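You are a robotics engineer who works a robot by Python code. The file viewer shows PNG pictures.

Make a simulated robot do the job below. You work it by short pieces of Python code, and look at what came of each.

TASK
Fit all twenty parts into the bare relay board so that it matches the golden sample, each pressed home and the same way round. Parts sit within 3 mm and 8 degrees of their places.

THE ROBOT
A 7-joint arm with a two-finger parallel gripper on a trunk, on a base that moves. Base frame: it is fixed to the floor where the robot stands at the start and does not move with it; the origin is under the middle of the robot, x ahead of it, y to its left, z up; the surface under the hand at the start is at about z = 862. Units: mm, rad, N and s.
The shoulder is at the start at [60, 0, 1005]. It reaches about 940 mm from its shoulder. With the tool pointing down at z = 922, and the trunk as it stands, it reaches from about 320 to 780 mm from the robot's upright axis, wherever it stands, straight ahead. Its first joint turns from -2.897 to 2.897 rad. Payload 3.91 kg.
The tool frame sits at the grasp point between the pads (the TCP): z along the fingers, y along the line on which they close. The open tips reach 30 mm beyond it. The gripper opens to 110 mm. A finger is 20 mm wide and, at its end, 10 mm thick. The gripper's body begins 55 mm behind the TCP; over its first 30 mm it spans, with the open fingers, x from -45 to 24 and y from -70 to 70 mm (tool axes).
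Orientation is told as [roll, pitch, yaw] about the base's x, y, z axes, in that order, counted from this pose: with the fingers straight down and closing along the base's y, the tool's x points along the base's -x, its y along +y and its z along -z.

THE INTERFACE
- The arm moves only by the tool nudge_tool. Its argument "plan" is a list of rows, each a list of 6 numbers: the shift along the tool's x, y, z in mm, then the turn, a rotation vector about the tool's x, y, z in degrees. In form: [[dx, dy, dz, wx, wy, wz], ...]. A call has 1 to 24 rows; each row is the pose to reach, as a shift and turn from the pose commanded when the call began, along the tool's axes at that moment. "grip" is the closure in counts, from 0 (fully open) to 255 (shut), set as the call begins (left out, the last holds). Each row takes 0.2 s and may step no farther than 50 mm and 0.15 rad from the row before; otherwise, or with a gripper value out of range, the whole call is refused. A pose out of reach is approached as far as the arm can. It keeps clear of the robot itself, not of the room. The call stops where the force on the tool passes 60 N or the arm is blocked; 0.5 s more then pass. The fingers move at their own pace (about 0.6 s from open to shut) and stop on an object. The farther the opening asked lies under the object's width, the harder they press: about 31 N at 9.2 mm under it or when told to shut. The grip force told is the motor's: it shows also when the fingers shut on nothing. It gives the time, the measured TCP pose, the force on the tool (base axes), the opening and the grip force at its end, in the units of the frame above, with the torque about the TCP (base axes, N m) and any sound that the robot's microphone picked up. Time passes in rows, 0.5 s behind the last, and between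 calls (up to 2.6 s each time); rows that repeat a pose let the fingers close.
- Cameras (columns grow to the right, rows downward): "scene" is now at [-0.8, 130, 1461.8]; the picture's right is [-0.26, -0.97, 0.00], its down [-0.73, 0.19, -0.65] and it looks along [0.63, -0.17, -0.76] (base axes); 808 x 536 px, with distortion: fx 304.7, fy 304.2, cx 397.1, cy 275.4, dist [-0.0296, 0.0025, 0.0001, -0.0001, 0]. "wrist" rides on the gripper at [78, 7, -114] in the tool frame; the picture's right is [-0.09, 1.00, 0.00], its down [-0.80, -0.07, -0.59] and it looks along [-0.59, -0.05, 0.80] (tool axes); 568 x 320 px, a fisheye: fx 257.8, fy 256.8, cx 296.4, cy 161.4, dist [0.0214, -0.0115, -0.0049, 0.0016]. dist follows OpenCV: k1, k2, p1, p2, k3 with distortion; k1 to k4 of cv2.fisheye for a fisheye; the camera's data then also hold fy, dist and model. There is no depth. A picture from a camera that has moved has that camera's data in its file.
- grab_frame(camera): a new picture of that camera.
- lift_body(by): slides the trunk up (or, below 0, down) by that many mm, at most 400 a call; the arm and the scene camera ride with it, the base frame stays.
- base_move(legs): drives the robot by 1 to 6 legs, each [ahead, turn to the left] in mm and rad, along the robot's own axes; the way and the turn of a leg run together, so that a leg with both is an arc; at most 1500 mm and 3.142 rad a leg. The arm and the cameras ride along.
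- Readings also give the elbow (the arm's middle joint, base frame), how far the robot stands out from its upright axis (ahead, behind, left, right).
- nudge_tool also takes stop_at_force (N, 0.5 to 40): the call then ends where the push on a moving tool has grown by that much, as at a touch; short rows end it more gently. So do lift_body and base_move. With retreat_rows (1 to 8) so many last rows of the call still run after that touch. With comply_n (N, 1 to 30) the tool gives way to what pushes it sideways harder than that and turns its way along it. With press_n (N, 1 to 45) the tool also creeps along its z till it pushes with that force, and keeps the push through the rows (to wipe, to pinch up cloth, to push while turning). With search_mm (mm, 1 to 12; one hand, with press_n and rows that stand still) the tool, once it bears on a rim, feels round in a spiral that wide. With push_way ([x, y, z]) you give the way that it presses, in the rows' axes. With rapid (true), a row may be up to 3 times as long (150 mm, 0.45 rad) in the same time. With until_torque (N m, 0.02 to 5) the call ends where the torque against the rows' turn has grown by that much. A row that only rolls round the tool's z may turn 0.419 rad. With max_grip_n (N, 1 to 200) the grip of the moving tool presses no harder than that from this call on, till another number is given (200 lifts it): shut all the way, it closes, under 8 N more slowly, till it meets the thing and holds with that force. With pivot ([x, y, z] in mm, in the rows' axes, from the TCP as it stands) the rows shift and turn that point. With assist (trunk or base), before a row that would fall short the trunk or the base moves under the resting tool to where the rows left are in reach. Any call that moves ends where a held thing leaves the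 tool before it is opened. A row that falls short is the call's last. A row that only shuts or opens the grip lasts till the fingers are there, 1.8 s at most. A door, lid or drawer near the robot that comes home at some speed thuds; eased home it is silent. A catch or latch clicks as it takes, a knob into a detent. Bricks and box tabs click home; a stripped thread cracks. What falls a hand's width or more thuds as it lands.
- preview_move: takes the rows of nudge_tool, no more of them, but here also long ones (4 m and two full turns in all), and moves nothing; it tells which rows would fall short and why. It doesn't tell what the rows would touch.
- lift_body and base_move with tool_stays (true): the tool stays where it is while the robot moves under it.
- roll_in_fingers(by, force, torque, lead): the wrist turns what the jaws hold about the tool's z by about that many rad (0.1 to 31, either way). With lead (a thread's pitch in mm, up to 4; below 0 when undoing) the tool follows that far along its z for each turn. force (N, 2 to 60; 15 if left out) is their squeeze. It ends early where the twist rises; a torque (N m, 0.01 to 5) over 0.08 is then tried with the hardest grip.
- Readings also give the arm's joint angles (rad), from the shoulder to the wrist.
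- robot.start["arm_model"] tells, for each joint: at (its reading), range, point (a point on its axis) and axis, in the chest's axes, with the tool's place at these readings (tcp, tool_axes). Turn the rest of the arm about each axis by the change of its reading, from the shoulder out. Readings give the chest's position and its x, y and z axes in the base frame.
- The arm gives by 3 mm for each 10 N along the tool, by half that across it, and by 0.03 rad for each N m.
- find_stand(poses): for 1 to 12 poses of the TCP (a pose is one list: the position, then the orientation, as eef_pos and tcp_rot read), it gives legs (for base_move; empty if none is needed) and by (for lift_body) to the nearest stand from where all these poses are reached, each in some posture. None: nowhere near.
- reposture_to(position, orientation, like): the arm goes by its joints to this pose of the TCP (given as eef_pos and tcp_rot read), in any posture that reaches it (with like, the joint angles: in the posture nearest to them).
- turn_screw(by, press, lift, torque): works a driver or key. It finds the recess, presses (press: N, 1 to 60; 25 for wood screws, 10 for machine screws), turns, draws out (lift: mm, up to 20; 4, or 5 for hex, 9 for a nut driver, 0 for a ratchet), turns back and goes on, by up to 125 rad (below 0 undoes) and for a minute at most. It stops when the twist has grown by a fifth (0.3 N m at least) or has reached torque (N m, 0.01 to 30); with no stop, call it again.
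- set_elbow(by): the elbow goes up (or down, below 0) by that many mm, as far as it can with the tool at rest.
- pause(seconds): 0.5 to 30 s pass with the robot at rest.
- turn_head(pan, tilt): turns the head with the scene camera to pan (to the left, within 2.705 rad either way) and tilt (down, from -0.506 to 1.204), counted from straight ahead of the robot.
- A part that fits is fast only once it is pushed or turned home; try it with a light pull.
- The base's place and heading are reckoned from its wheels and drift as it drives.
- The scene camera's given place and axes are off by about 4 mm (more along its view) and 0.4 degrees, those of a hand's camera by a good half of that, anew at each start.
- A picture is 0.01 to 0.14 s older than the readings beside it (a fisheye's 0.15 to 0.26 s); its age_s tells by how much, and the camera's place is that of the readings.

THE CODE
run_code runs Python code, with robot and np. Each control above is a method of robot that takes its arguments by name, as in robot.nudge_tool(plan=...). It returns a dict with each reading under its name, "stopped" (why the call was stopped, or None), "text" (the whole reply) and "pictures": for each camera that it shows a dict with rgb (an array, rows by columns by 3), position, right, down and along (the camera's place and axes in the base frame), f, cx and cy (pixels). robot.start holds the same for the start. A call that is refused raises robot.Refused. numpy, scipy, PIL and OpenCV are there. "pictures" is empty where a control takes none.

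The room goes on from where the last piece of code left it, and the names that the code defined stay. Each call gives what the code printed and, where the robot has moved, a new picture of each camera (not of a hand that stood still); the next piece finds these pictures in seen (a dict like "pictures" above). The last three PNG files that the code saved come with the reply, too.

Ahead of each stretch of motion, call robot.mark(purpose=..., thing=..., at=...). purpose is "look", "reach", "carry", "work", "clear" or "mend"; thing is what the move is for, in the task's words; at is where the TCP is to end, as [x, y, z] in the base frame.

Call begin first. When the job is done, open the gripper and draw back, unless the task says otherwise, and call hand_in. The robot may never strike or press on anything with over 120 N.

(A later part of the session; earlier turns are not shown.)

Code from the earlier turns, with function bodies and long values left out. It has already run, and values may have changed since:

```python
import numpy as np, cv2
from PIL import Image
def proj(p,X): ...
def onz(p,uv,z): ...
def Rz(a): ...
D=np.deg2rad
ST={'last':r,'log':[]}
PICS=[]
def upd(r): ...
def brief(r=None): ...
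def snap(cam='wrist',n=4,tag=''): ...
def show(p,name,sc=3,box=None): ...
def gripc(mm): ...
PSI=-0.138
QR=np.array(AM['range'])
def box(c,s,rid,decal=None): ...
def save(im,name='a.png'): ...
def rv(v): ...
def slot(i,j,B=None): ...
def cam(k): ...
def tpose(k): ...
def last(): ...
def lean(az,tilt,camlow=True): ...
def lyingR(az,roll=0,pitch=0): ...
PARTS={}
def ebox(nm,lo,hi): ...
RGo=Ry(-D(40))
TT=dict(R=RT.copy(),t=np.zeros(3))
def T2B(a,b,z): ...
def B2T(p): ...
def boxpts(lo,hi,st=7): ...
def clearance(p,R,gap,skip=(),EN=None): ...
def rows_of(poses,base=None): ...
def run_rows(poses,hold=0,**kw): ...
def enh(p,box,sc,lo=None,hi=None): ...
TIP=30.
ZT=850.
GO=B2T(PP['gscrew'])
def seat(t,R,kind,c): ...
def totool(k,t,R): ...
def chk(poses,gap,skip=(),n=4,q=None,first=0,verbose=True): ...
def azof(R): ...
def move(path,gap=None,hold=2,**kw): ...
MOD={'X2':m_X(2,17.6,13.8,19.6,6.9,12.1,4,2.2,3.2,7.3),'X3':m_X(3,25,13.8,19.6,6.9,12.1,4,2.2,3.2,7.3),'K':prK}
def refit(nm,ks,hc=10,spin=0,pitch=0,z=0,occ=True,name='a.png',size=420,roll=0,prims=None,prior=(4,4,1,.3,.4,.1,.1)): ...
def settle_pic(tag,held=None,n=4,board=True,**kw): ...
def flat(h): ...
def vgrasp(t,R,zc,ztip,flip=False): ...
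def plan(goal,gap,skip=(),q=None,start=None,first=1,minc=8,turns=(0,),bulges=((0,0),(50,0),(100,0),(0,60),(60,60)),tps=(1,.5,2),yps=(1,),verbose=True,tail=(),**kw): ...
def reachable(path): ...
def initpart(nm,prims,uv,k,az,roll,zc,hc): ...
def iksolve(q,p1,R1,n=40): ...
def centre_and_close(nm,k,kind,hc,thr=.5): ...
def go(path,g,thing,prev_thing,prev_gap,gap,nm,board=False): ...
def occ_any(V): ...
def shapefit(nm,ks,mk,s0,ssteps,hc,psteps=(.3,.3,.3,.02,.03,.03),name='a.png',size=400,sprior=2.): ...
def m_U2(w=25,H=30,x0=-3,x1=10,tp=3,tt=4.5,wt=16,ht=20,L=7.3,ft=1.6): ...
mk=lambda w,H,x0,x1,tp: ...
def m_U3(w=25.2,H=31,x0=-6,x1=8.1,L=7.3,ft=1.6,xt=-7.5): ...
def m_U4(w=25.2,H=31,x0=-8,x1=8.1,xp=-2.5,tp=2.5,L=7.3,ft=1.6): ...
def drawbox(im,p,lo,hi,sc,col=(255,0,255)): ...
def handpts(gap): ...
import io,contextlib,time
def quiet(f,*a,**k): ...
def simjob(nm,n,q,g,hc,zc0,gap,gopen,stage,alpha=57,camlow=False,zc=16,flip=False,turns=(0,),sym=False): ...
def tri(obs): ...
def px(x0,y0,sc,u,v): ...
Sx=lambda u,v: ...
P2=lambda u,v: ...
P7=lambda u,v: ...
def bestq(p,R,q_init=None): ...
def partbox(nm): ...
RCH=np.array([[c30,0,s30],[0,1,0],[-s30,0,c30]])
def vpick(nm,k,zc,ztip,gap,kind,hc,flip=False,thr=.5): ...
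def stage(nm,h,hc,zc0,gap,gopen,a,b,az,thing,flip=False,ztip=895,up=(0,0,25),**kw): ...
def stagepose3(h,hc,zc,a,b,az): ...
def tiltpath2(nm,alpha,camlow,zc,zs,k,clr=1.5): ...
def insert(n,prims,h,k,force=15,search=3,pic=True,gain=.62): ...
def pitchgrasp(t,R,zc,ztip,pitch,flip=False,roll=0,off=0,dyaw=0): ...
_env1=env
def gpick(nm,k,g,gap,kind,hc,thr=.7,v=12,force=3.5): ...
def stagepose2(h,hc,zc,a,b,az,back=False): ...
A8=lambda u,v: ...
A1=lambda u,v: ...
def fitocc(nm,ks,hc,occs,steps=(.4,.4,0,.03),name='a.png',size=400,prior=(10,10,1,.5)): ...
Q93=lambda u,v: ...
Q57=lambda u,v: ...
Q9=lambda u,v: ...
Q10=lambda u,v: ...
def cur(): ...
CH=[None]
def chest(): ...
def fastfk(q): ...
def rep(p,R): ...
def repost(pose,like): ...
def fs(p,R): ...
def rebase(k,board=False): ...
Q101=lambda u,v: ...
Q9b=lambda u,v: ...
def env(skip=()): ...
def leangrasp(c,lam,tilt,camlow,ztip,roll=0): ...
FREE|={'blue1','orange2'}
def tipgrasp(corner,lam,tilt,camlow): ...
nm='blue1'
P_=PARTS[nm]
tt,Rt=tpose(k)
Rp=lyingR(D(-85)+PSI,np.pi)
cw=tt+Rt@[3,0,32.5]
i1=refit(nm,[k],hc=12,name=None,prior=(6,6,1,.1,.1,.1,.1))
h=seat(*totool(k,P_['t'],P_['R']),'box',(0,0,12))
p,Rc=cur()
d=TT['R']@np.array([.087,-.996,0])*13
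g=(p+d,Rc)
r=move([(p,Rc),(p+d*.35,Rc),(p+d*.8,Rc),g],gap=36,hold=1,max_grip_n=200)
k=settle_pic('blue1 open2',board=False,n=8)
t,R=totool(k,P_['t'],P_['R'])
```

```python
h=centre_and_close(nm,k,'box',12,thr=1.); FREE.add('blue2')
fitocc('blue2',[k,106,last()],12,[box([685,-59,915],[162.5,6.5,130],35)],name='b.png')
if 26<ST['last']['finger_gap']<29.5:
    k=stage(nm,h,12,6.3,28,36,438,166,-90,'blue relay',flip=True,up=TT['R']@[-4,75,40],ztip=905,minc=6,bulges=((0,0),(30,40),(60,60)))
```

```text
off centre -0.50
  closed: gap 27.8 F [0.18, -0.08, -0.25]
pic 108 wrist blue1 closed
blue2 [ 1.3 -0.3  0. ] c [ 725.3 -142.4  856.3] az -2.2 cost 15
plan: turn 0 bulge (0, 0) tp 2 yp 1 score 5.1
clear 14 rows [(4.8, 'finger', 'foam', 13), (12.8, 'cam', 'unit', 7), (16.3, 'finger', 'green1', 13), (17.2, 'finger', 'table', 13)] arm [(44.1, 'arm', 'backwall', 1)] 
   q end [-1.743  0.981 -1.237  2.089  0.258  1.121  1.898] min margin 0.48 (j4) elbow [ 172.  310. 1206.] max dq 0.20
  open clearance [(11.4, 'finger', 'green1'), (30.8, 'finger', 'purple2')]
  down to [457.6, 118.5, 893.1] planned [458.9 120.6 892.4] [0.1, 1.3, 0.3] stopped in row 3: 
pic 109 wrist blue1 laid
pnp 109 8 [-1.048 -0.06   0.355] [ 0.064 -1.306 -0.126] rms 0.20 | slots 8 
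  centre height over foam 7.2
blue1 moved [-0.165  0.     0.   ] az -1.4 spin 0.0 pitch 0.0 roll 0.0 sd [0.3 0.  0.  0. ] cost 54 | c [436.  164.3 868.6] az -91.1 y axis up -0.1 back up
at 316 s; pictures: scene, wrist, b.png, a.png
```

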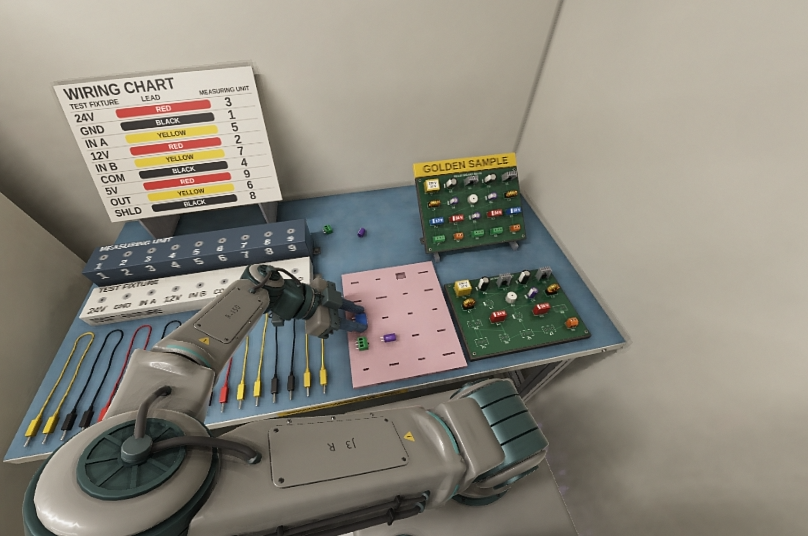

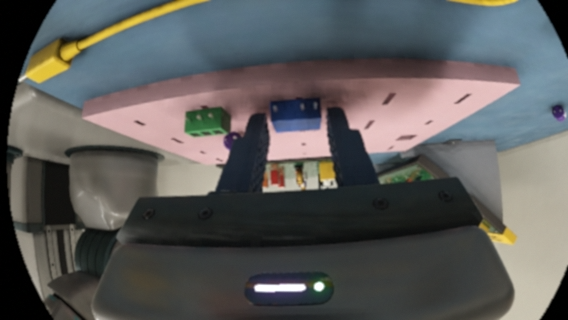

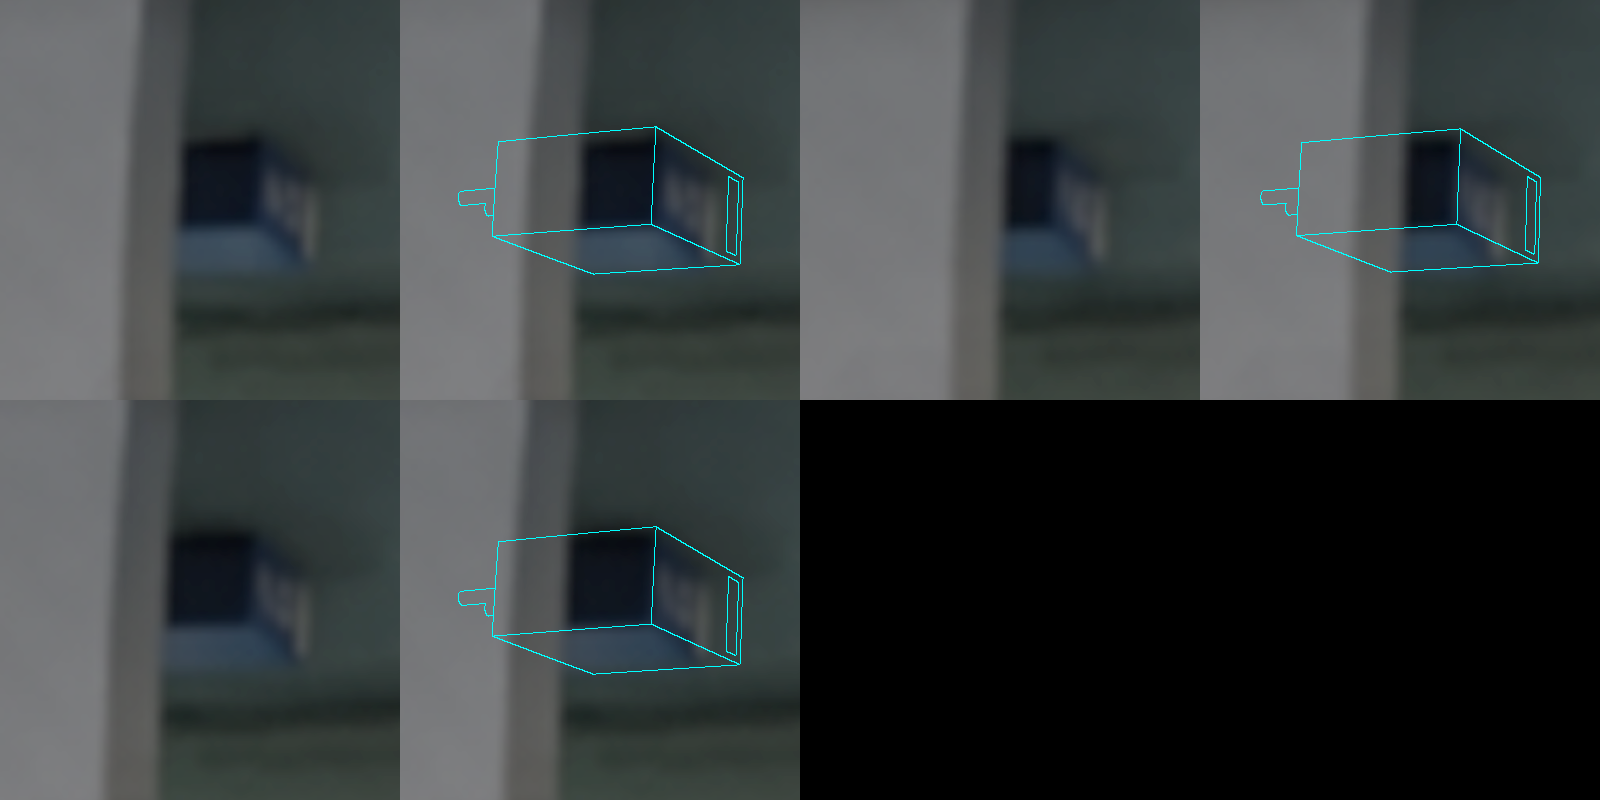

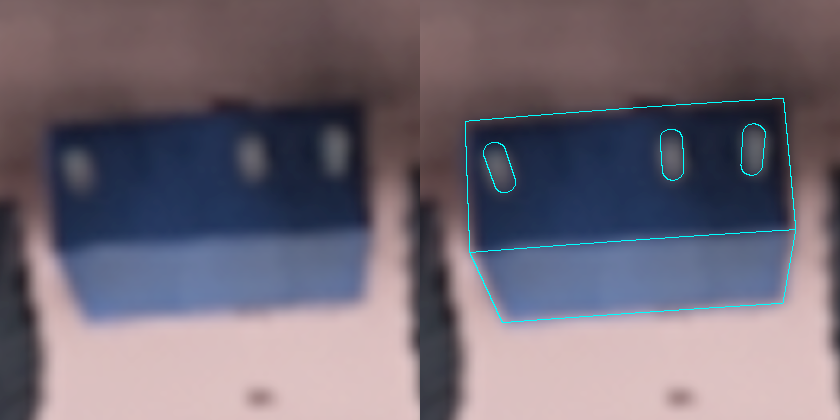

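```python
S=snap('scene',n=16,tag='arm shape'); S['q']=np.array(ST['last']['joint angles'])
save(enh(S,(130,240,390,420),6),'a.png')
p,R,pts,axs=fastfk(S['q']); print(B2T(pts).round(),B2T(p),(axs@TT['R']).round(2))
print(proj(S,pts).round(1),proj(S,p),np.linalg.norm(pts-S['position'],axis=1))
print(S['position'],S['along'])
```

```text
pic 110 scene arm shape
[[ 149.    7.  845.]
 [ 149.    7. 1005.]
 [ 132.  100. 1068.]
 [ 126.  331. 1205.]
 [ 233.  353. 1160.]
 [ 435.  327. 1038.]
 [ 436.  278.  988.]] [437.07  182.131 892.918] [[ 0.   -0.   -1.  ]
 [-0.98 -0.18  0.  ]
 [-0.15  0.82  0.55]
 [-0.42  0.45 -0.79]
 [ 0.85 -0.11 -0.52]
 [-0.32  0.67 -0.67]
 [ 0.01 -0.71 -0.71]]
[[464.3 451.1]
 [484.9 432. ]
 [425.1 454.6]
 [113.2 505.8]
 [160.4 382. ]
 [250.9 289.1]
 [288.2 300.1]] [346.133 317.199] [632.202 478.154 396.228 319.961 394.633 578.259 602.451]
[ 105.4  128.3 1459.8] [ 0.587 -0.206 -0.783]
at 316 s; pictures: a.png
```

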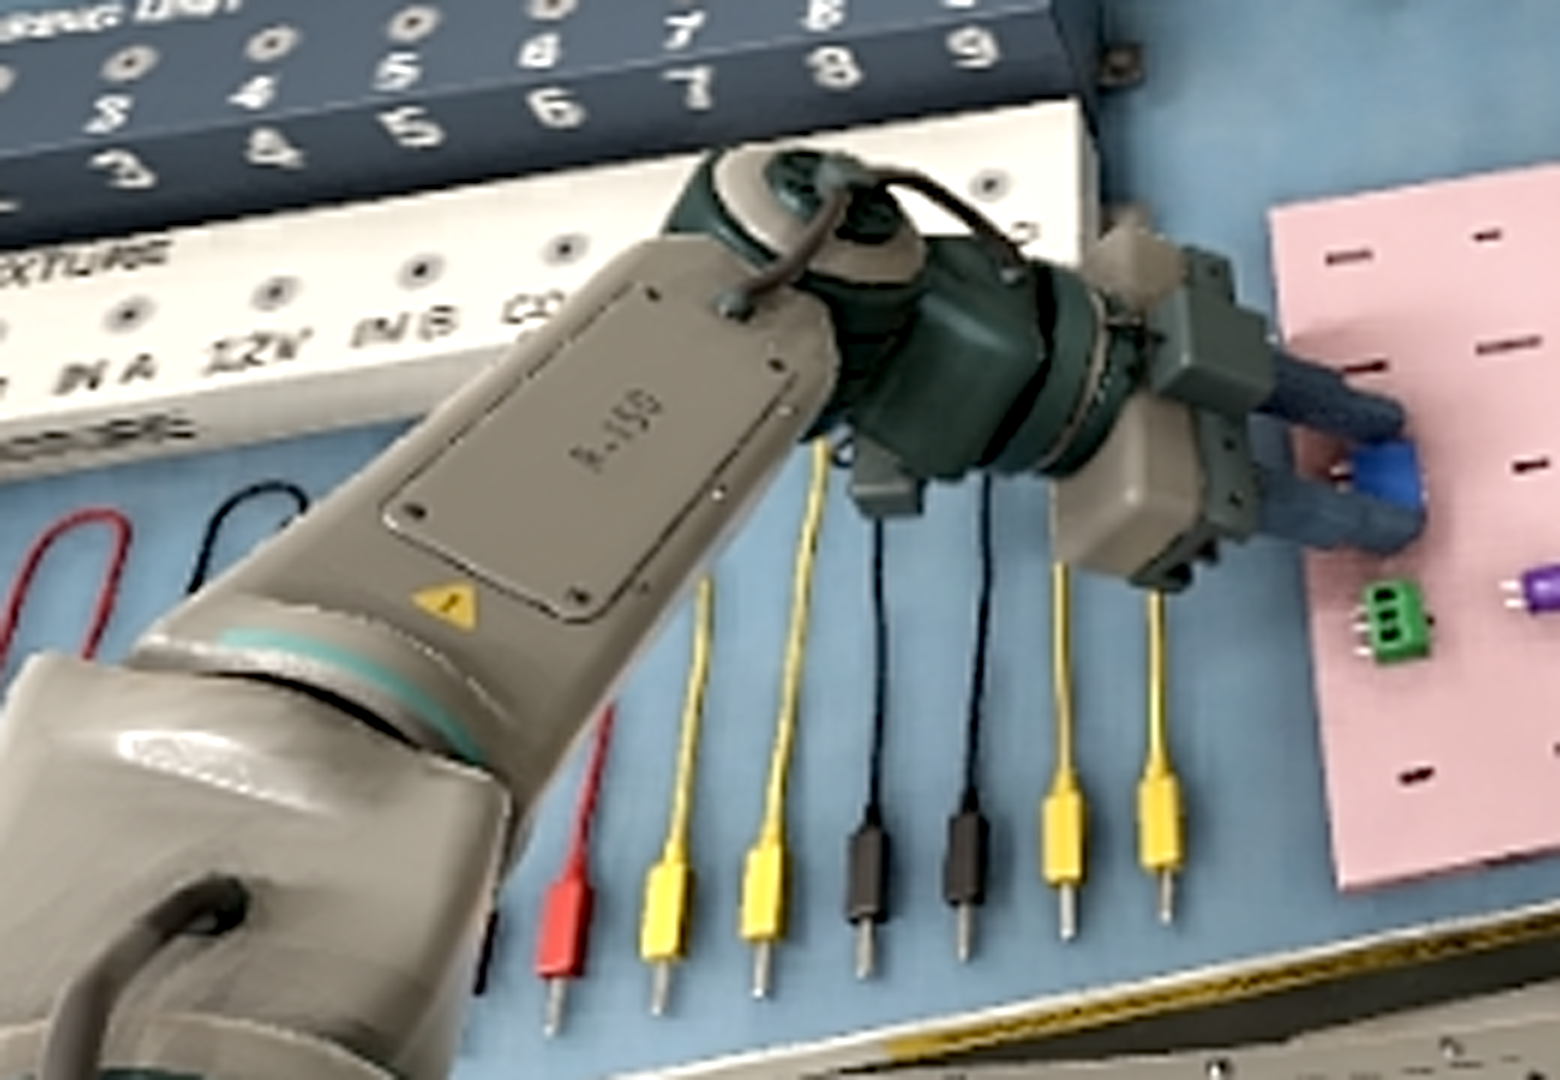

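```python
def links(q):
    p,R,pts,axs=fastfk(q); W=pts[5]; a6=axs[5]; f=(W-pts[4])/np.linalg.norm(W-pts[4]); z=R[:,2]
    F5=np.c_[np.cross(a6,f),a6,f]; F6=np.c_[np.cross(a6,z),a6,z]; return p,R,pts,W,F5,F6
def ring(r,z,n=24,ax=2):
    a=np.linspace(0,2*np.pi,n,endpoint=False); P=np.c_[r*np.cos(a),r*np.sin(a),np.full(n,z)]; return P if ax==2 else P[:,[0,2,1]]
def sq(hx,hy,z,n=6):
    u=np.linspace(-1,1,n); return np.array([[x*hx,s*hy,z] for x in u for s in(1,-1)]+[[s*hx,y*hy,z] for y in u[1:-1] for s in(1,-1)])
FORE=np.vstack([sq(34+12*s,36+12*s,-15-215*s) for s in np.linspace(0,1,12)])
DRUM=np.vstack([ring(40,y,ax=1) for y in(-44,-22,0,22,44)]+[ring(20,y,12,ax=1) for y in(-56,56)])
L6=np.vstack([sq(30,34,z,4) for z in(20,40,62)])
def gripts(gap):
    g=gap/2+.3; P={}
    P['finger']=np.vstack([np.vstack([boxpts([-10,g,6],[10,g+9.7,TIP],4),boxpts([-10,g,-55],[10,g+17,6],6)])*[1,s,1] for s in(1,-1)])
    P['body']=np.vstack([boxpts([-24,-56,-108],[24,56,-55],8),boxpts([-45,-20,-88],[-24,20,-55],8)]+[boxpts([-14,g,-72],[14,g+17,-55],8)*[1,s,1] for s in(1,-1)])
    P['cam']=np.vstack([boxpts([66,-9,-140],[100,23,-104],8),boxpts([30,-5,-138],[70,18,-118],10)])
    P['wrist']=np.vstack([ring(38,z) for z in(-108,-122,-136)]); return P
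def robotpts(q,gap,G=None):
    p,R,pts,W,F5,F6=links(q); o={n:P@R.T+p for n,P in (G or gripts(gap)).items()}
    o['l6']=L6@F6.T+W; o['drum']=DRUM@F6.T+W; o['fore']=FORE@F5.T+W; return o
def showmodel(S,q,gap,box_,sc):
    im=enh(S,box_,sc).copy()
    for (n,P),col in zip(robotpts(q,gap).items(),[(255,0,0),(255,255,0),(255,0,255),(0,255,0),(0,255,255),(255,128,0),(0,0,255)]):
        uv=((proj(S,P)-box_[:2]+.5)*sc).astype(np.int32); cv2.polylines(im,[cv2.convexHull(uv)],True,col,1)
    return im
save(showmodel(S,S['q'],36,(130,240,390,420),5),'a.png')
def qat(k):
    L=[l for l in ST['log'] if 'eef_pos' in l]; i=np.argmin([np.linalg.norm(np.array(l['eef_pos'])-PICS[k]['tcp']) for l in L]); return L[i]
l=qat(63); CH[0]=(np.array(l['chest position']),np.array(l['chest axes']).T); save(showmodel(PICS[63],np.array(l['joint angles']),28,(420,120,570,300),6),'b.png')
l=qat(3); CH[0]=(np.array(l['chest position']),np.array(l['chest axes']).T)
l=robot.start; CH[0]=(np.array(l['chest position']),np.array(l['chest axes']).T); save(showmodel(PICS[1],np.array(l['joint angles']),110,(420,0,640,230),5),'c.png'); CH[0]=None
```

```text
at 316 s; pictures: a.png, b.png, c.png
```

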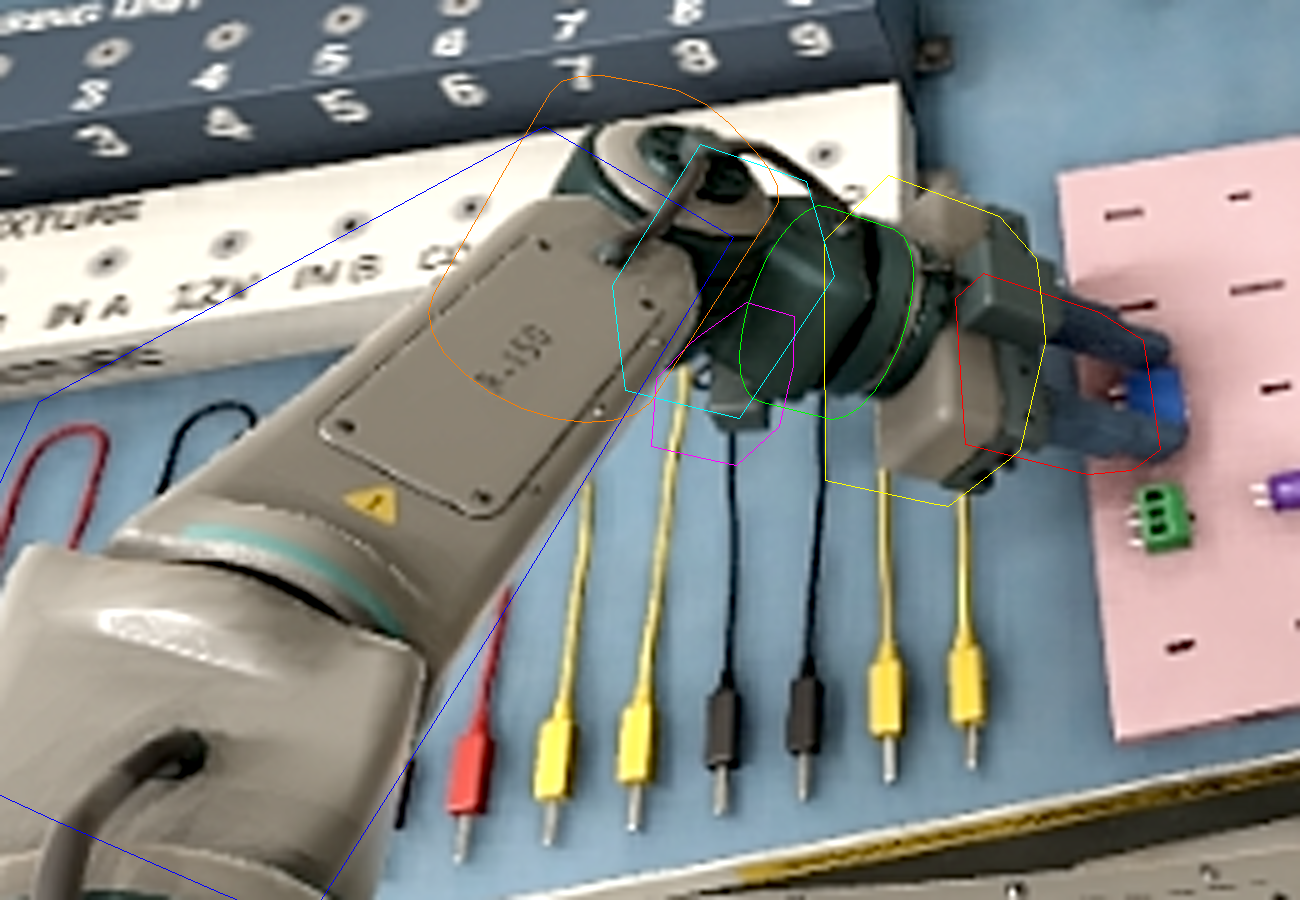

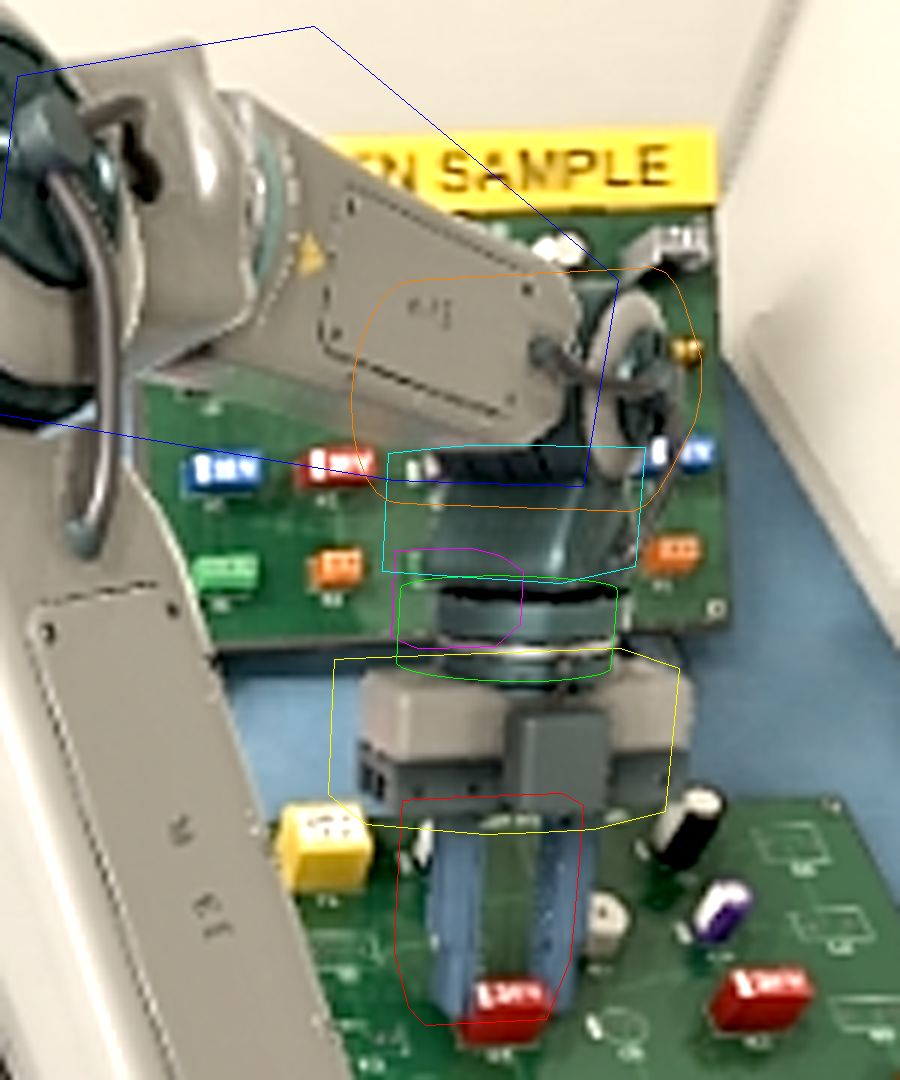

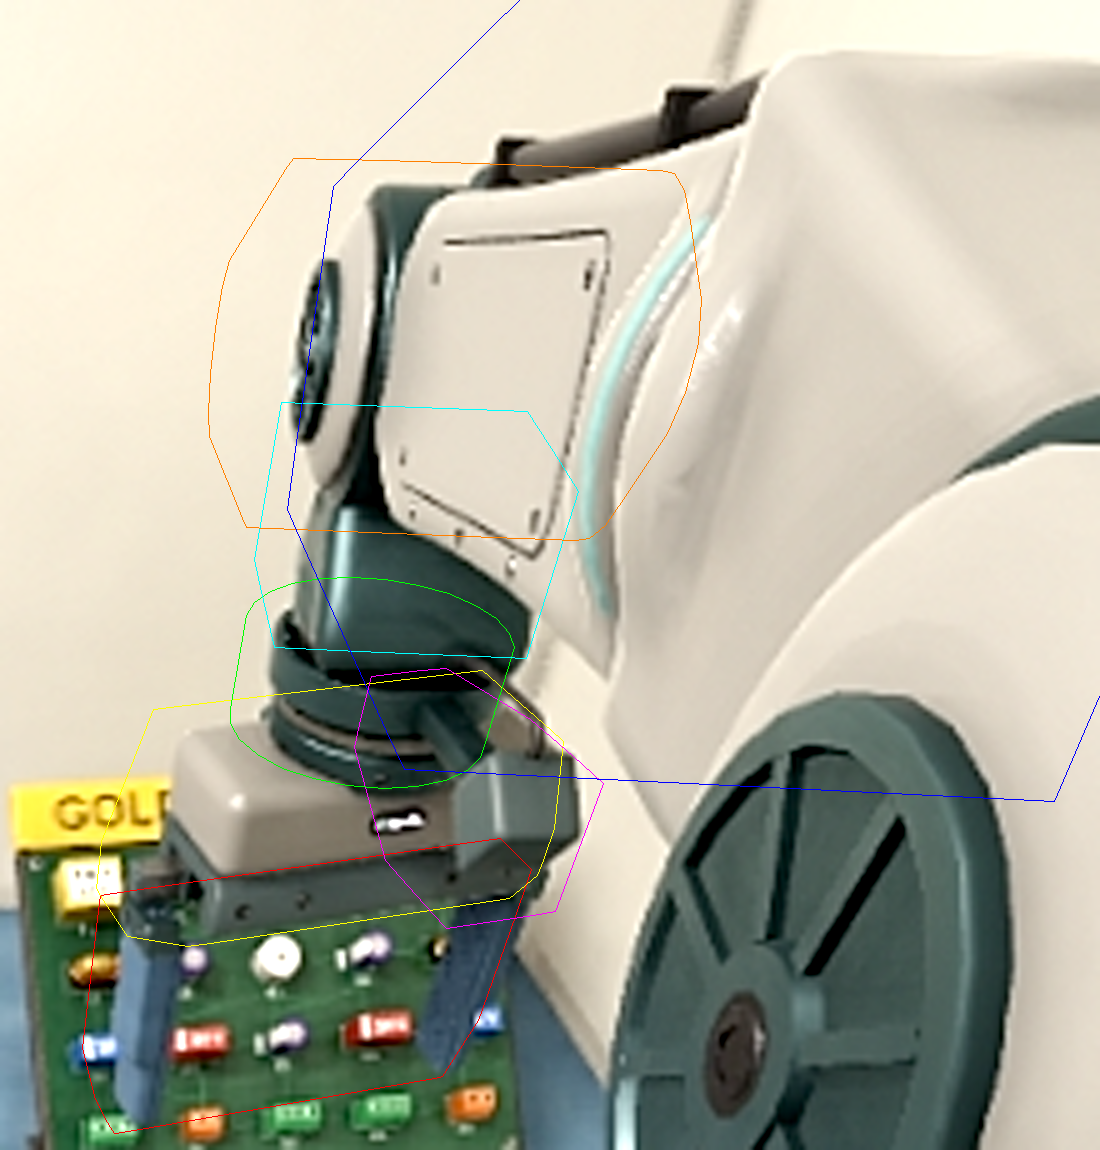

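```python
FORE=np.vstack([sq(31+11*s,33+11*s,-15-215*s) for s in np.linspace(0,1,16)])
DRUM=np.vstack([ring(35,y,ax=1) for y in(-40,-20,0,20,40)]+[ring(20,y,12,ax=1) for y in(-50,50)])
L6=np.vstack([sq(29,33,z,4) for z in(20,40,62)])
def env(skip=()):
    L=[e for e in _env1(skip) if e[0] not in('golden','stand','backwall')]
    L.append(('golden',GO+RGo@[109,-130,-7.5],np.array([119,136,7.5]),RGo)); L.append(ebox('backwall',[931,-600,0],[1000,900,2500]))
    for b0,b1 in((-64,-54),(-290,-278)):
        for a0,a1,z in((582,640,875),(640,700,925),(700,730,975),(730,767,1000)): L.append(ebox('stand',[a0,b0,850],[a1,b1,z]))
    L.append(ebox('gtab',[660,-56,850],[690,-30,857]))
    return [e for e in L if e[0] not in skip]
def pack(EN): return [e[0] for e in EN],np.array([e[1] for e in EN]),np.array([e[2] for e in EN]),np.array([e[3] for e in EN])
def dists(P,PK):
    X=B2T(P); names,C,H,RB=PK; c=X.mean(0); r=np.linalg.norm(X-c,axis=1).max()
    qq=np.abs(np.einsum('ej,ejk->ek',c-C,RB))-H; near=np.nonzero(np.linalg.norm(np.maximum(qq,0),axis=1)<r+60)[0]
    if not len(near): return {}
    qq=np.abs(np.einsum('enj,ejk->enk',X[None]-C[near,None],RB[near]))-H[near,None]; d=(np.linalg.norm(np.maximum(qq,0),axis=2)+np.minimum(qq.max(2),0)).min(1)
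    o={}
    for i,x in zip(near,d): o[names[i]]=min(o.get(names[i],1e9),x)
    return o
def fullclear(q,gap,PK,G=None,only=None):
    out=[]
    for n,P in robotpts(q,gap,G).items():
        if only and n not in only: continue
        out+=[(round(float(d),1),n,e) for e,d in dists(P,PK).items()]
    return sorted(out)
def swivel(p,R,n=13,span=110):
    """postures for one tool pose, the elbow swung round the shoulder-wrist line"""
    ch,Rc=chest(); Sh=ch+Rc@[60,0,0]; W=p-R[:,2]*205; az=np.arctan2(*(Rc.T@(W-Sh))[1::-1]); out=[]
    if np.linalg.norm(W-Sh)>729: return out
    for sw in np.linspace(-span,span,n):
        for q5 in(0,1.4,-1.4):
            o=iksolve([az-.45*D(sw),.9,D(sw),1.2,q5,1.2,0],p,R,n=30)
            if o is None: continue
            q=(o[0]+np.pi)%(2*np.pi)-np.pi
            if q[5]<0: q[5]*=-1; q[4]+=np.pi; q[6]+=np.pi; q=(q+np.pi)%(2*np.pi)-np.pi
            out.append(q); break
    return out
def margin(q): return np.minimum(q-QR[:,0],QR[:,1]-q)[:6].min()
def setstand(a,b,z,yaw=0): CH[0]=(T2B(a,b,z),Rz(PSI+yaw))
PK=pack(env(('blue2',))); c2=np.array([725,-142.,856.3]); t0=time.time()
def tipgrasp2(corner,lam,tilt,camlow,roll=0):
    Rg=rv(Rz(PSI+D(lam))[:,0]*D(roll))@lean(D(lam),D(tilt),camlow); return T2B(*corner)-Rg@[10 if camlow else -10,0,TIP],Rg
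for lam in(-10,10,25,40,50):
    s=''
    for tilt in(35,45,55,62):
        for camlow in(True,False):
            corner=c2+Rz(D(lam))@[5,0,0]; corner[2]=852; g=tipgrasp2(corner,lam,tilt,camlow); G=gripts(38)
            cl=min((round(float(d)),n,e) for n,P in G.items() for e,d in dists(P@g[1].T+g[0],PK).items() if not(n=='finger' and e=='table'))
            s+=' | %d%s %d %s/%s'%(tilt,'L' if camlow else 'H',*cl)
    print(lam,s)
```

```text
-10  | 35L 8 wrist/golden | 35H -7 cam/golden | 45L 18 cam/backwall | 45H -7 cam/golden | 55L 5 cam/table | 55H -2 cam/golden | 62L -15 cam/table | 62H 11 body/table
10  | 35L 8 wrist/golden | 35H -7 cam/golden | 45L 14 body/stand | 45H -7 cam/golden | 55L 5 cam/table | 55H -4 cam/golden | 62L -15 cam/table | 62H 11 body/table
25  | 35L -2 body/stand | 35H -7 cam/golden | 45L -2 body/stand | 45H -7 cam/golden | 55L -2 body/stand | 55H -7 cam/golden | 62L -15 cam/table | 62H -2 body/stand
40  | 35L -5 body/stand | 35H -7 cam/golden | 45L -5 body/stand | 45H -7 cam/golden | 55L -5 body/stand | 55H -7 cam/golden | 62L -15 cam/table | 62H -5 body/stand
50  | 35L -7 body/golden | 35H -7 body/golden | 45L -5 body/stand | 45H -7 cam/golden | 55L -5 body/stand | 55H -7 cam/golden | 62L -15 cam/table | 62H -7 cam/golden
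at 316 s; pictures: none, as the robot has not moved
```

```python
_env2=env
def env(skip=()):
    L=[e for e in _env2(skip) if e[0] not in('unit','support','chart')]
    L+=[ebox('unit',[642,271,850],[731.5,790,937.5]),('chart',np.array([762.5,306,976])+RCH@[3,205,147],np.array([3,205,147.]),RCH),ebox('support',[776,377,850],[932,384,990]),ebox('support',[850,377,850],[932,384,1130])]
    return [e for e in L if e[0] not in skip]
PK=pack(env(('orange2','green2','purple3'))); P_=PARTS['orange2']; ob=B2T(P_['t']); print(ob,np.rad2deg(azof(P_['R'])))
def handclear(g,gap,PK,G=None):
    G=G or gripts(gap); return sorted((round(float(d),1),n,e) for n,P in G.items() for e,d in dists(P@g[1].T+g[0],PK).items() if not(n=='finger' and e=='table'))
for gap,cb in((14,368),(22,372)):
  G=gripts(gap); print('gap',gap)
  for tilt,camlow in((66,False),(60,False),(53,False),(53,True),(47,True),(40,True)):
    s=''
    for psi in(14,18,22,26,30):
        best=max((handclear(tipgrasp2(np.array([a,cb,852]),-90+psi,tilt,camlow),gap,PK,G)[0],a) for a in(750,752,754,756))
        s+=' | %d: %.0f %s/%s a%d'%(psi,*best[0],best[1])
    print(tilt,'L' if camlow else 'H',s)
```

```text
[750.254 368.837 857.   ] 83.5767838310739
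gap 14
66 H  | 14: -14 body/unit a756 | 18: -9 body/unit a756 | 22: -4 body/unit a756 | 26: 2 body/unit a756 | 30: 5 body/table a756
60 H  | 14: -15 body/unit a756 | 18: -11 body/unit a756 | 22: -6 body/unit a756 | 26: -2 cam/chart a756 | 30: -2 cam/chart a756
53 H  | 14: -16 body/unit a756 | 18: -13 body/unit a756 | 22: -8 body/unit a756 | 26: -5 body/unit a756 | 30: -2 cam/chart a754
53 L  | 14: -16 body/unit a756 | 18: -13 body/unit a756 | 22: -8 body/unit a756 | 26: -5 body/unit a756 | 30: -0 body/unit a756
47 L  | 14: -17 body/unit a756 | 18: -13 body/unit a756 | 22: -9 body/unit a756 | 26: -7 body/unit a756 | 30: -3 body/unit a756
40 L  | 14: -17 body/unit a756 | 18: -13 body/unit a756 | 22: -11 body/unit a756 | 26: -7 body/unit a756 | 30: -4 body/unit a756
gap 22
66 H  | 14: -14 body/unit a756 | 18: -9 body/unit a756 | 22: -4 body/unit a756 | 26: 0 body/unit a754 | 30: 0 finger/unit a754
60 H  | 14: -15 body/unit a756 | 18: -11 body/unit a756 | 22: -6 body/unit a756 | 26: -2 cam/chart a756 | 30: -2 cam/chart a756
53 H  | 14: -16 body/unit a756 | 18: -13 body/unit a756 | 22: -8 body/unit a756 | 26: -5 body/unit a756 | 30: -3 finger/support a756
53 L  | 14: -16 body/unit a756 | 18: -13 body/unit a756 | 22: -8 body/unit a756 | 26: -5 body/unit a756 | 30: -3 finger/support a756
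47 L  | 14: -17 body/unit a756 | 18: -13 body/unit a756 | 22: -9 body/unit a756 | 26: -7 body/unit a756 | 30: -3 finger/support a756
40 L  | 14: -17 body/unit a756 | 18: -13 body/unit a756 | 22: -11 body/unit a756 | 26: -7 body/unit a756 | 30: -4 body/unit a756
at 316 s; pictures: none, as the robot has not moved
```

```python
def handpts(gap):
    P=gripts(gap); P['wrist']=np.vstack([P['wrist']]+[ring(r,z,20) for r,z in((45,-150),(48,-170),(56,-190),(56,-215),(45,-240))]); return P
def armpts(pts):
    S,El,Wr=pts[1],pts[3],pts[5]
    P=[S+(El-S)*s for s in np.linspace(.3,1,6)]+[El+(pts[4]-El)*s for s in(.5,1)]+[pts[4]+(Wr-pts[4])*s for s in np.linspace(.2,1,5)]
    return np.array(P),np.array([70]*5+[88]+[78,65]+[56,53,50,48,52])
nm='purple3'; P_=PARTS[nm]; t,R=P_['t'],P_['R']; g=vgrasp(t,R,12,ZT+3); pre=(g[0]+[0,0,30],g[1]); p,Rc=cur()
pa=plan(pre,36,(nm,),up=-Rc[:,2]*6+[0,0,26],down=(0,0,12),ztip=915,turns=(0,),tail=[g],minc=15,bulges=((0,0),(0,-30),(0,-60)),tps=(.5,1))
if plan.c>8 and chk.mar>.03 and reachable(pa):
    robot.mark(purpose='reach',thing='purple capacitor',at=list(g[0]))
    move(pa); k=settle_pic(nm+' pre',board=False); refit(nm,[k],hc=12,name='a.png')
```

```text
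plan: turn 0 bulge (0, 0) tp 1 yp 1 score 2.8
clear 11 rows [(26.6, 'finger', 'blue1', 1), (33.0, 'finger', 'table', 10), (39.2, 'finger', 'foam', 1), (50.7, 'finger', 'green1', 1)] arm [(132.8, 'arm', 'golden', 10)] 
   q end [-0.566  0.775 -0.588  1.429  0.457  1.075  0.403] min margin 0.48 (j4) elbow [ 419.   88. 1255.] max dq 0.20
t 318.9 pos [738.9, 24.7, 914.1] rot [0.002, 0.003, -0.647] F [-0.01, -0.3, 0.29] T [0.02, 0.02, 0.01] gap 35.7 gf 0.0 stop None
   q [-0.548, 0.768, -0.562, 1.429, 0.442, 1.07, 0.412] elbow [419.2, 84.5, 1256.5]
   >> joints allow a turn about the tool's z of: [2.967, -4.363]
pic 111 wrist purple3 pre
too few features
purple3 moved [ 2.41 -0.07  0.  ] az -0.3 spin 0.0 pitch 0.0 roll 0.0 sd [0.2 0.  0.  0. ] cost 33 | c [729.6 129.2 858. ] az -29.3 y axis up 0.1 front up
at 319 s; pictures: scene, wrist, a.png
```

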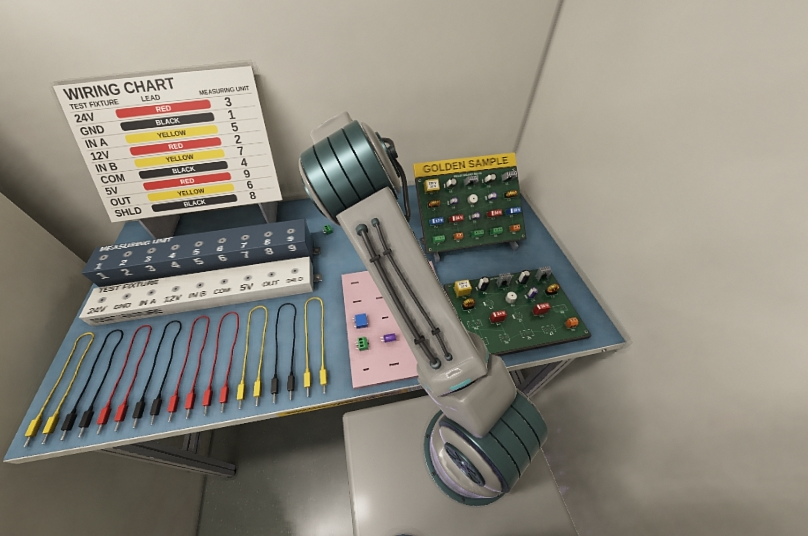

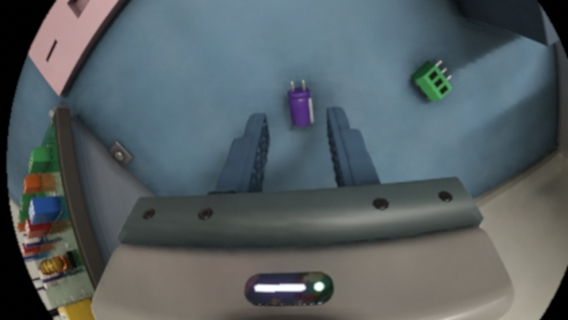

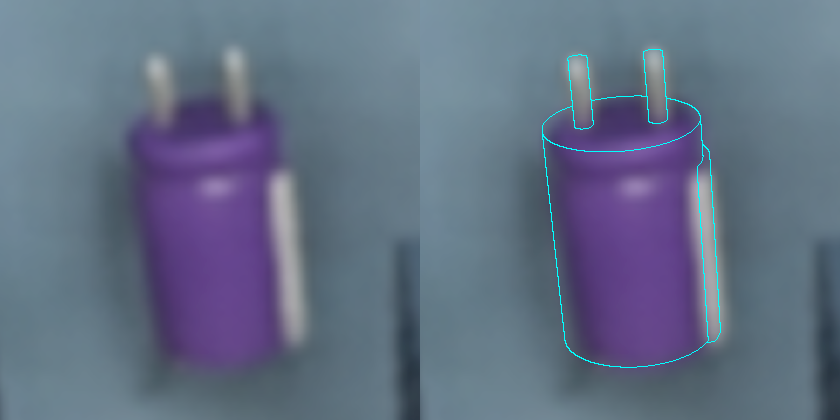

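```python
h0=vpick(nm,k,12,ZT+3,24,'cyl',12); im0=np.array(Image.open('a.png'))
if h0 and 13<ST['last']['finger_gap']<16:
    a_,b_,_=B2T(slot(2,1)); hh=flat(h0)
    k=stage(nm,hh,12,8,14.5,24,a_,b_,-90,'purple capacitor'); save(im0,'b.png')
```

```text
t 320.8 pos [738.3, 27.5, 882.4] rot [0.002, 0.003, -0.647] F [-0.2, 0.24, 0.14] T [0.02, 0.0, -0.03] gap 23.9 gf 0.0 stop None
   q [-0.559, 0.815, -0.569, 1.452, 0.483, 1.018, 0.387] elbow [428.2, 90.2, 1242.7]
   >> joints allow a turn about the tool's z of: [2.967, -4.363]
pic 112 wrist purple3 open
too few features
purple3 moved [-0.624 -0.227  0.   ] az 0.8 spin 0.0 pitch 0.0 roll 0.0 sd [0.2 0.  0.  0. ] cost 56 | c [729.  128.9 858. ] az -28.5 y axis up 0.1 front up
  off centre -0.70
  closed: gap 14.3 F [0.13, -0.24, 0.56]
pic 113 wrist purple3 closed
[10.211  0.    24.429]
plan: turn 0 bulge (50, 0) tp 0.5 yp 1 score 8.4
clear 10 rows [(5.4, 'finger', 'foam', 9), (17.7, 'finger', 'table', 9), (25.7, 'finger', 'purple2', 9), (29.6, 'finger', 'blue1', 9)] arm [(139.0, 'arm', 'golden', 1)] 
   q end [-1.326  0.247 -1.066  2.443  0.387  0.612  1.527] min margin 0.12 (j4) elbow [ 221.   77. 1369.] max dq 0.20
  open clearance [(20.1, 'finger', 'purple2'), (29.6, 'finger', 'blue1')]
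  down to [447.5, 48.7, 892.2] planned [449.2  50.8 894.7] [-0.1, -0.2, 0.3] stopped in row 4: 
pic 114 wrist purple3 laid
pnp 114 5 [-0.095  0.875  0.977] [0.508 2.188 0.012] rms 0.38 | slots 5 
  centre height over foam 6.4
purple3 moved [-2.198  0.074  0.   ] az -8.2 spin 0.0 pitch 0.0 roll 0.0 sd [0.4 0.  0.  0. ] cost 77 | c [434.6 109.3 870.3] az -98.3 y axis up -0.1 front up
at 327 s; pictures: scene, wrist, a.png, b.png
```

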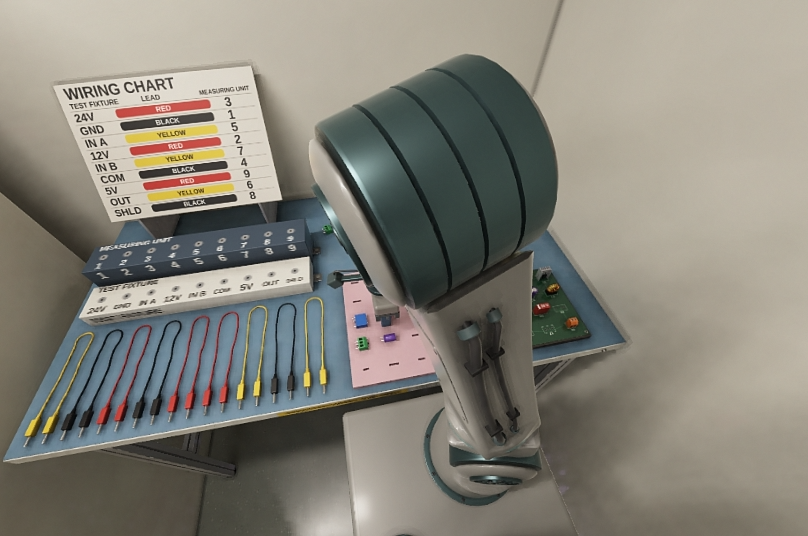

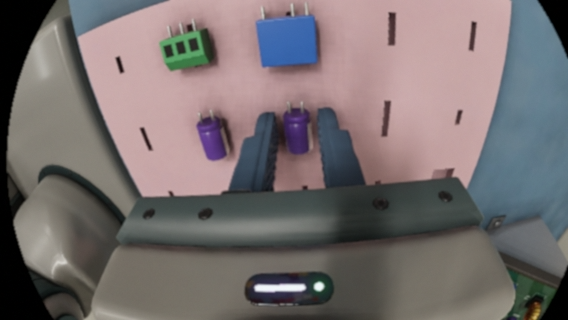

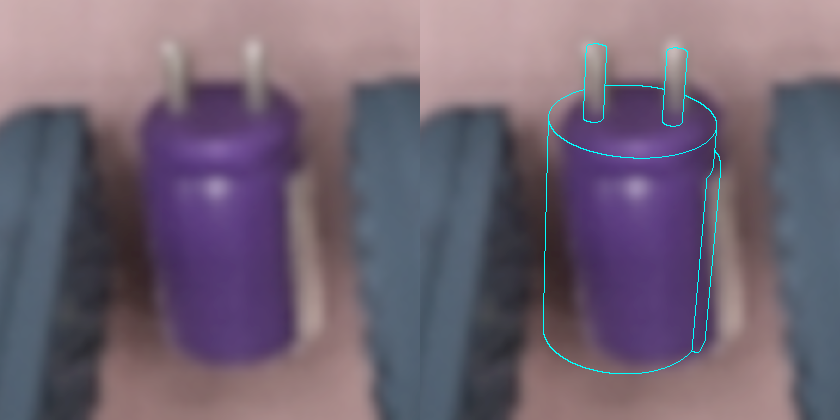

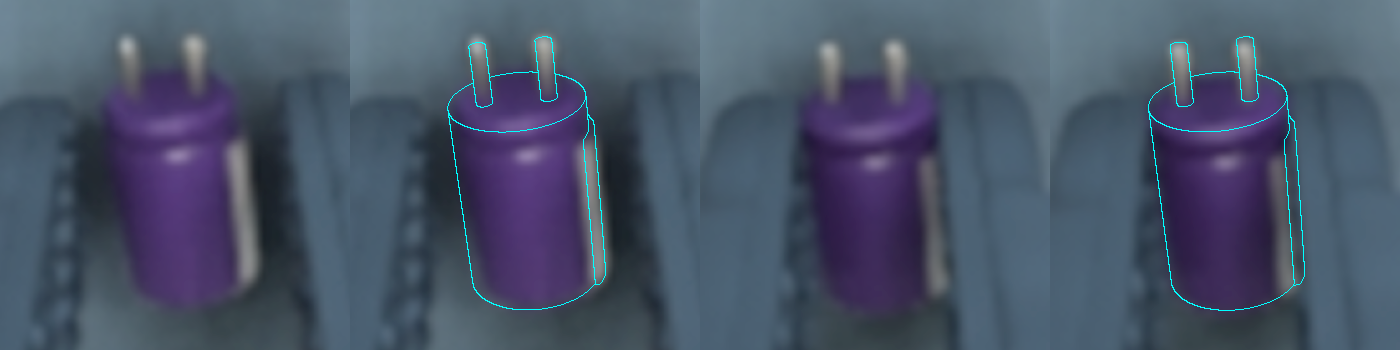

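```python
tt,Rt=tpose(k); PARTS['purple3'].update(t=tt+Rt@hh[0]+[0,0,1.2],R=Rt@hh[1]@Rz(D(7)))
nm='green2'; P_=PARTS[nm]; refit(nm,[111,112,113],hc=10,name='b.png',prior=(8,8,1,.3,.1,.1,.1)); t,R=P_['t'],P_['R']
for pt in(10,15,20,25):
    g=pitchgrasp(t,R,8,ZT+2,D(pt)); print(pt,clearance(*g,34,(nm,))[1:4],clearance(g[0]+[0,0,28],g[1],34,(nm,))[:2])
g=pitchgrasp(t,R,8,ZT+2,D(20)); pre=(g[0]+[0,0,28],g[1]); p,Rc=cur()
pa=plan(pre,34,(nm,),up=(0,0,26),down=TT['R']@[0,-25,12],ztip=905,turns=(0,),tail=[g],minc=15,bulges=((0,0),(20,-30),(40,-60)),tps=(.5,1))
```

```text
green2 moved [2.521 0.535 0.   ] az 5.6 spin 0.0 pitch 0.0 roll 0.0 sd [0.2 0.  0.  0. ] cost 59 | c [764.  222.3 857. ] az -74.3 y axis up 0.0 front up
10 [(11.4, 'cam', 'chart'), (42.0, 'finger', 'tabs'), (43.8, 'finger', 'unit')] [(24.7, 'cam', 'chart'), (30.0, 'finger', 'table')]
15 [(19.5, 'cam', 'chart'), (42.2, 'finger', 'tabs'), (44.0, 'finger', 'unit')] [(29.8, 'cam', 'chart'), (30.0, 'finger', 'table')]
20 [(31.1, 'cam', 'chart'), (42.4, 'finger', 'tabs'), (44.3, 'finger', 'unit')] [(30.0, 'finger', 'table'), (38.2, 'cam', 'chart')]
25 [(42.8, 'finger', 'tabs'), (43.9, 'cam', 'chart'), (44.6, 'finger', 'unit')] [(30.0, 'finger', 'table'), (44.6, 'finger', 'unit')]
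plan: turn 0 bulge (0, 0) tp 1 yp 1 score 3.2
clear 10 rows [(20.8, 'finger', 'purple3', 1), (30.0, 'finger', 'table', 9), (32.2, 'finger', 'blue1', 1), (36.0, 'finger', 'foam', 1)] arm [(93.8, 'arm', 'backwall', 9)] 
   q end [-0.513  0.96  -0.613  1.121  0.865  1.344  1.13 ] min margin 0.14 (j4) elbow [ 462.   88. 1198.] max dq 0.21
at 327 s; pictures: b.png
```

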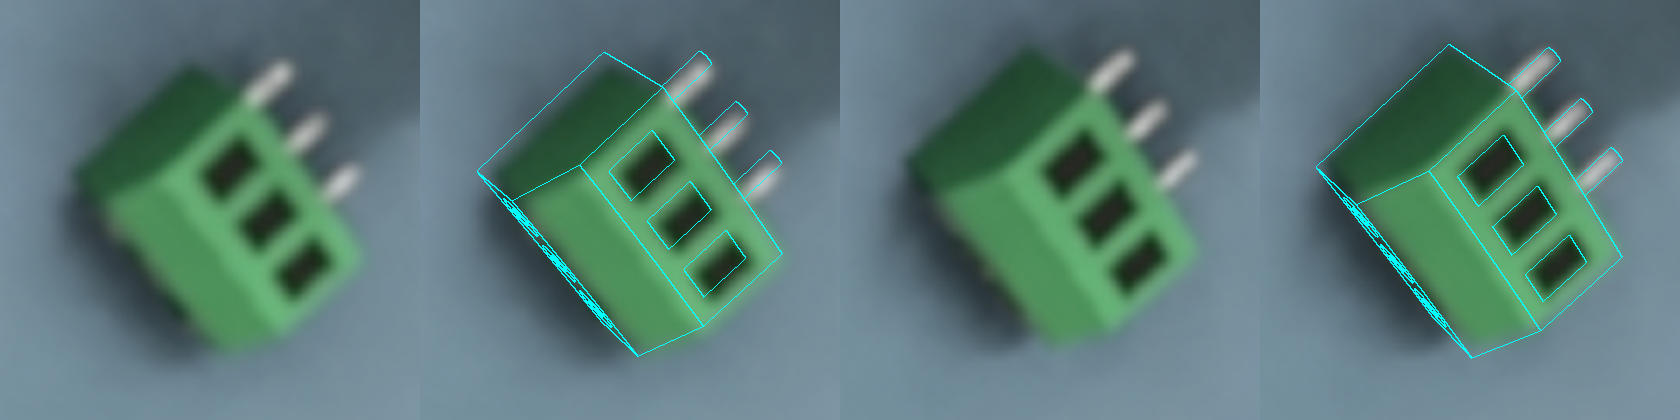

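```python
g=pitchgrasp(t,R,8,ZT+2,D(15)); pre=(g[0]+[0,0,28],g[1])
pa=plan(pre,34,(nm,),up=(0,0,26),down=TT['R']@[0,-25,12],ztip=905,turns=(0,),tail=[g],minc=15,bulges=((0,0),(20,-30),(40,-60)),tps=(.5,1))
if plan.c>8 and chk.mar>.03 and reachable(pa):
    robot.mark(purpose='reach',thing='green terminal',at=list(g[0]))
    r=run_rows(pa[:3]); move(pa[3:],gap=34) if False else None
    r=upd(robot.nudge_tool(plan=rows_of(pa[3:]+[pa[-1]]*2,pa[2]),grip=gripc(34))); brief(r)
    k=settle_pic(nm+' pre',board=False,n=8); refit(nm,[k],hc=10,name='a.png'); show(PICS[k],'b.png',sc=3)
```

```text
plan: turn 0 bulge (0, 0) tp 1 yp 1 score 3.1
clear 10 rows [(20.9, 'finger', 'purple3', 1), (29.8, 'cam', 'chart', 9), (30.0, 'finger', 'table', 9), (32.1, 'finger', 'blue1', 1)] arm [(97.3, 'arm', 'chart', 9)] 
   q end [-0.555  0.958 -0.638  1.121  0.802  1.315  1.173] min margin 0.14 (j4) elbow [ 458.  100. 1199.] max dq 0.20
t 329.7 pos [788.2, 108.5, 911.4] rot [0.002, 0.256, -1.439] F [0.1, -0.09, 0.07] T [0.01, 0.0, 0.01] gap 34.7 gf 0.1 stop None
   q [-0.546, 0.949, -0.611, 1.121, 0.775, 1.302, 1.189] elbow [455.4, 96.0, 1201.9]
   >> joints allow a turn about the tool's z of: [1.92, -5.061]
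pic 115 wrist green2 pre
pnp 115 11 [-0.569  1.115  0.817] [ 0.308  1.938 -1.652] rms 0.37 | slots 11 
green2 moved [-1.247 -0.592  0.   ] az 0.2 spin 0.0 pitch 0.0 roll 0.0 sd [0.3 0.  0.  0. ] cost 49 | c [762.9 221.6 857. ] az -74.1 y axis up 0.0 front up
at 330 s; pictures: scene, wrist, a.png, b.png
```

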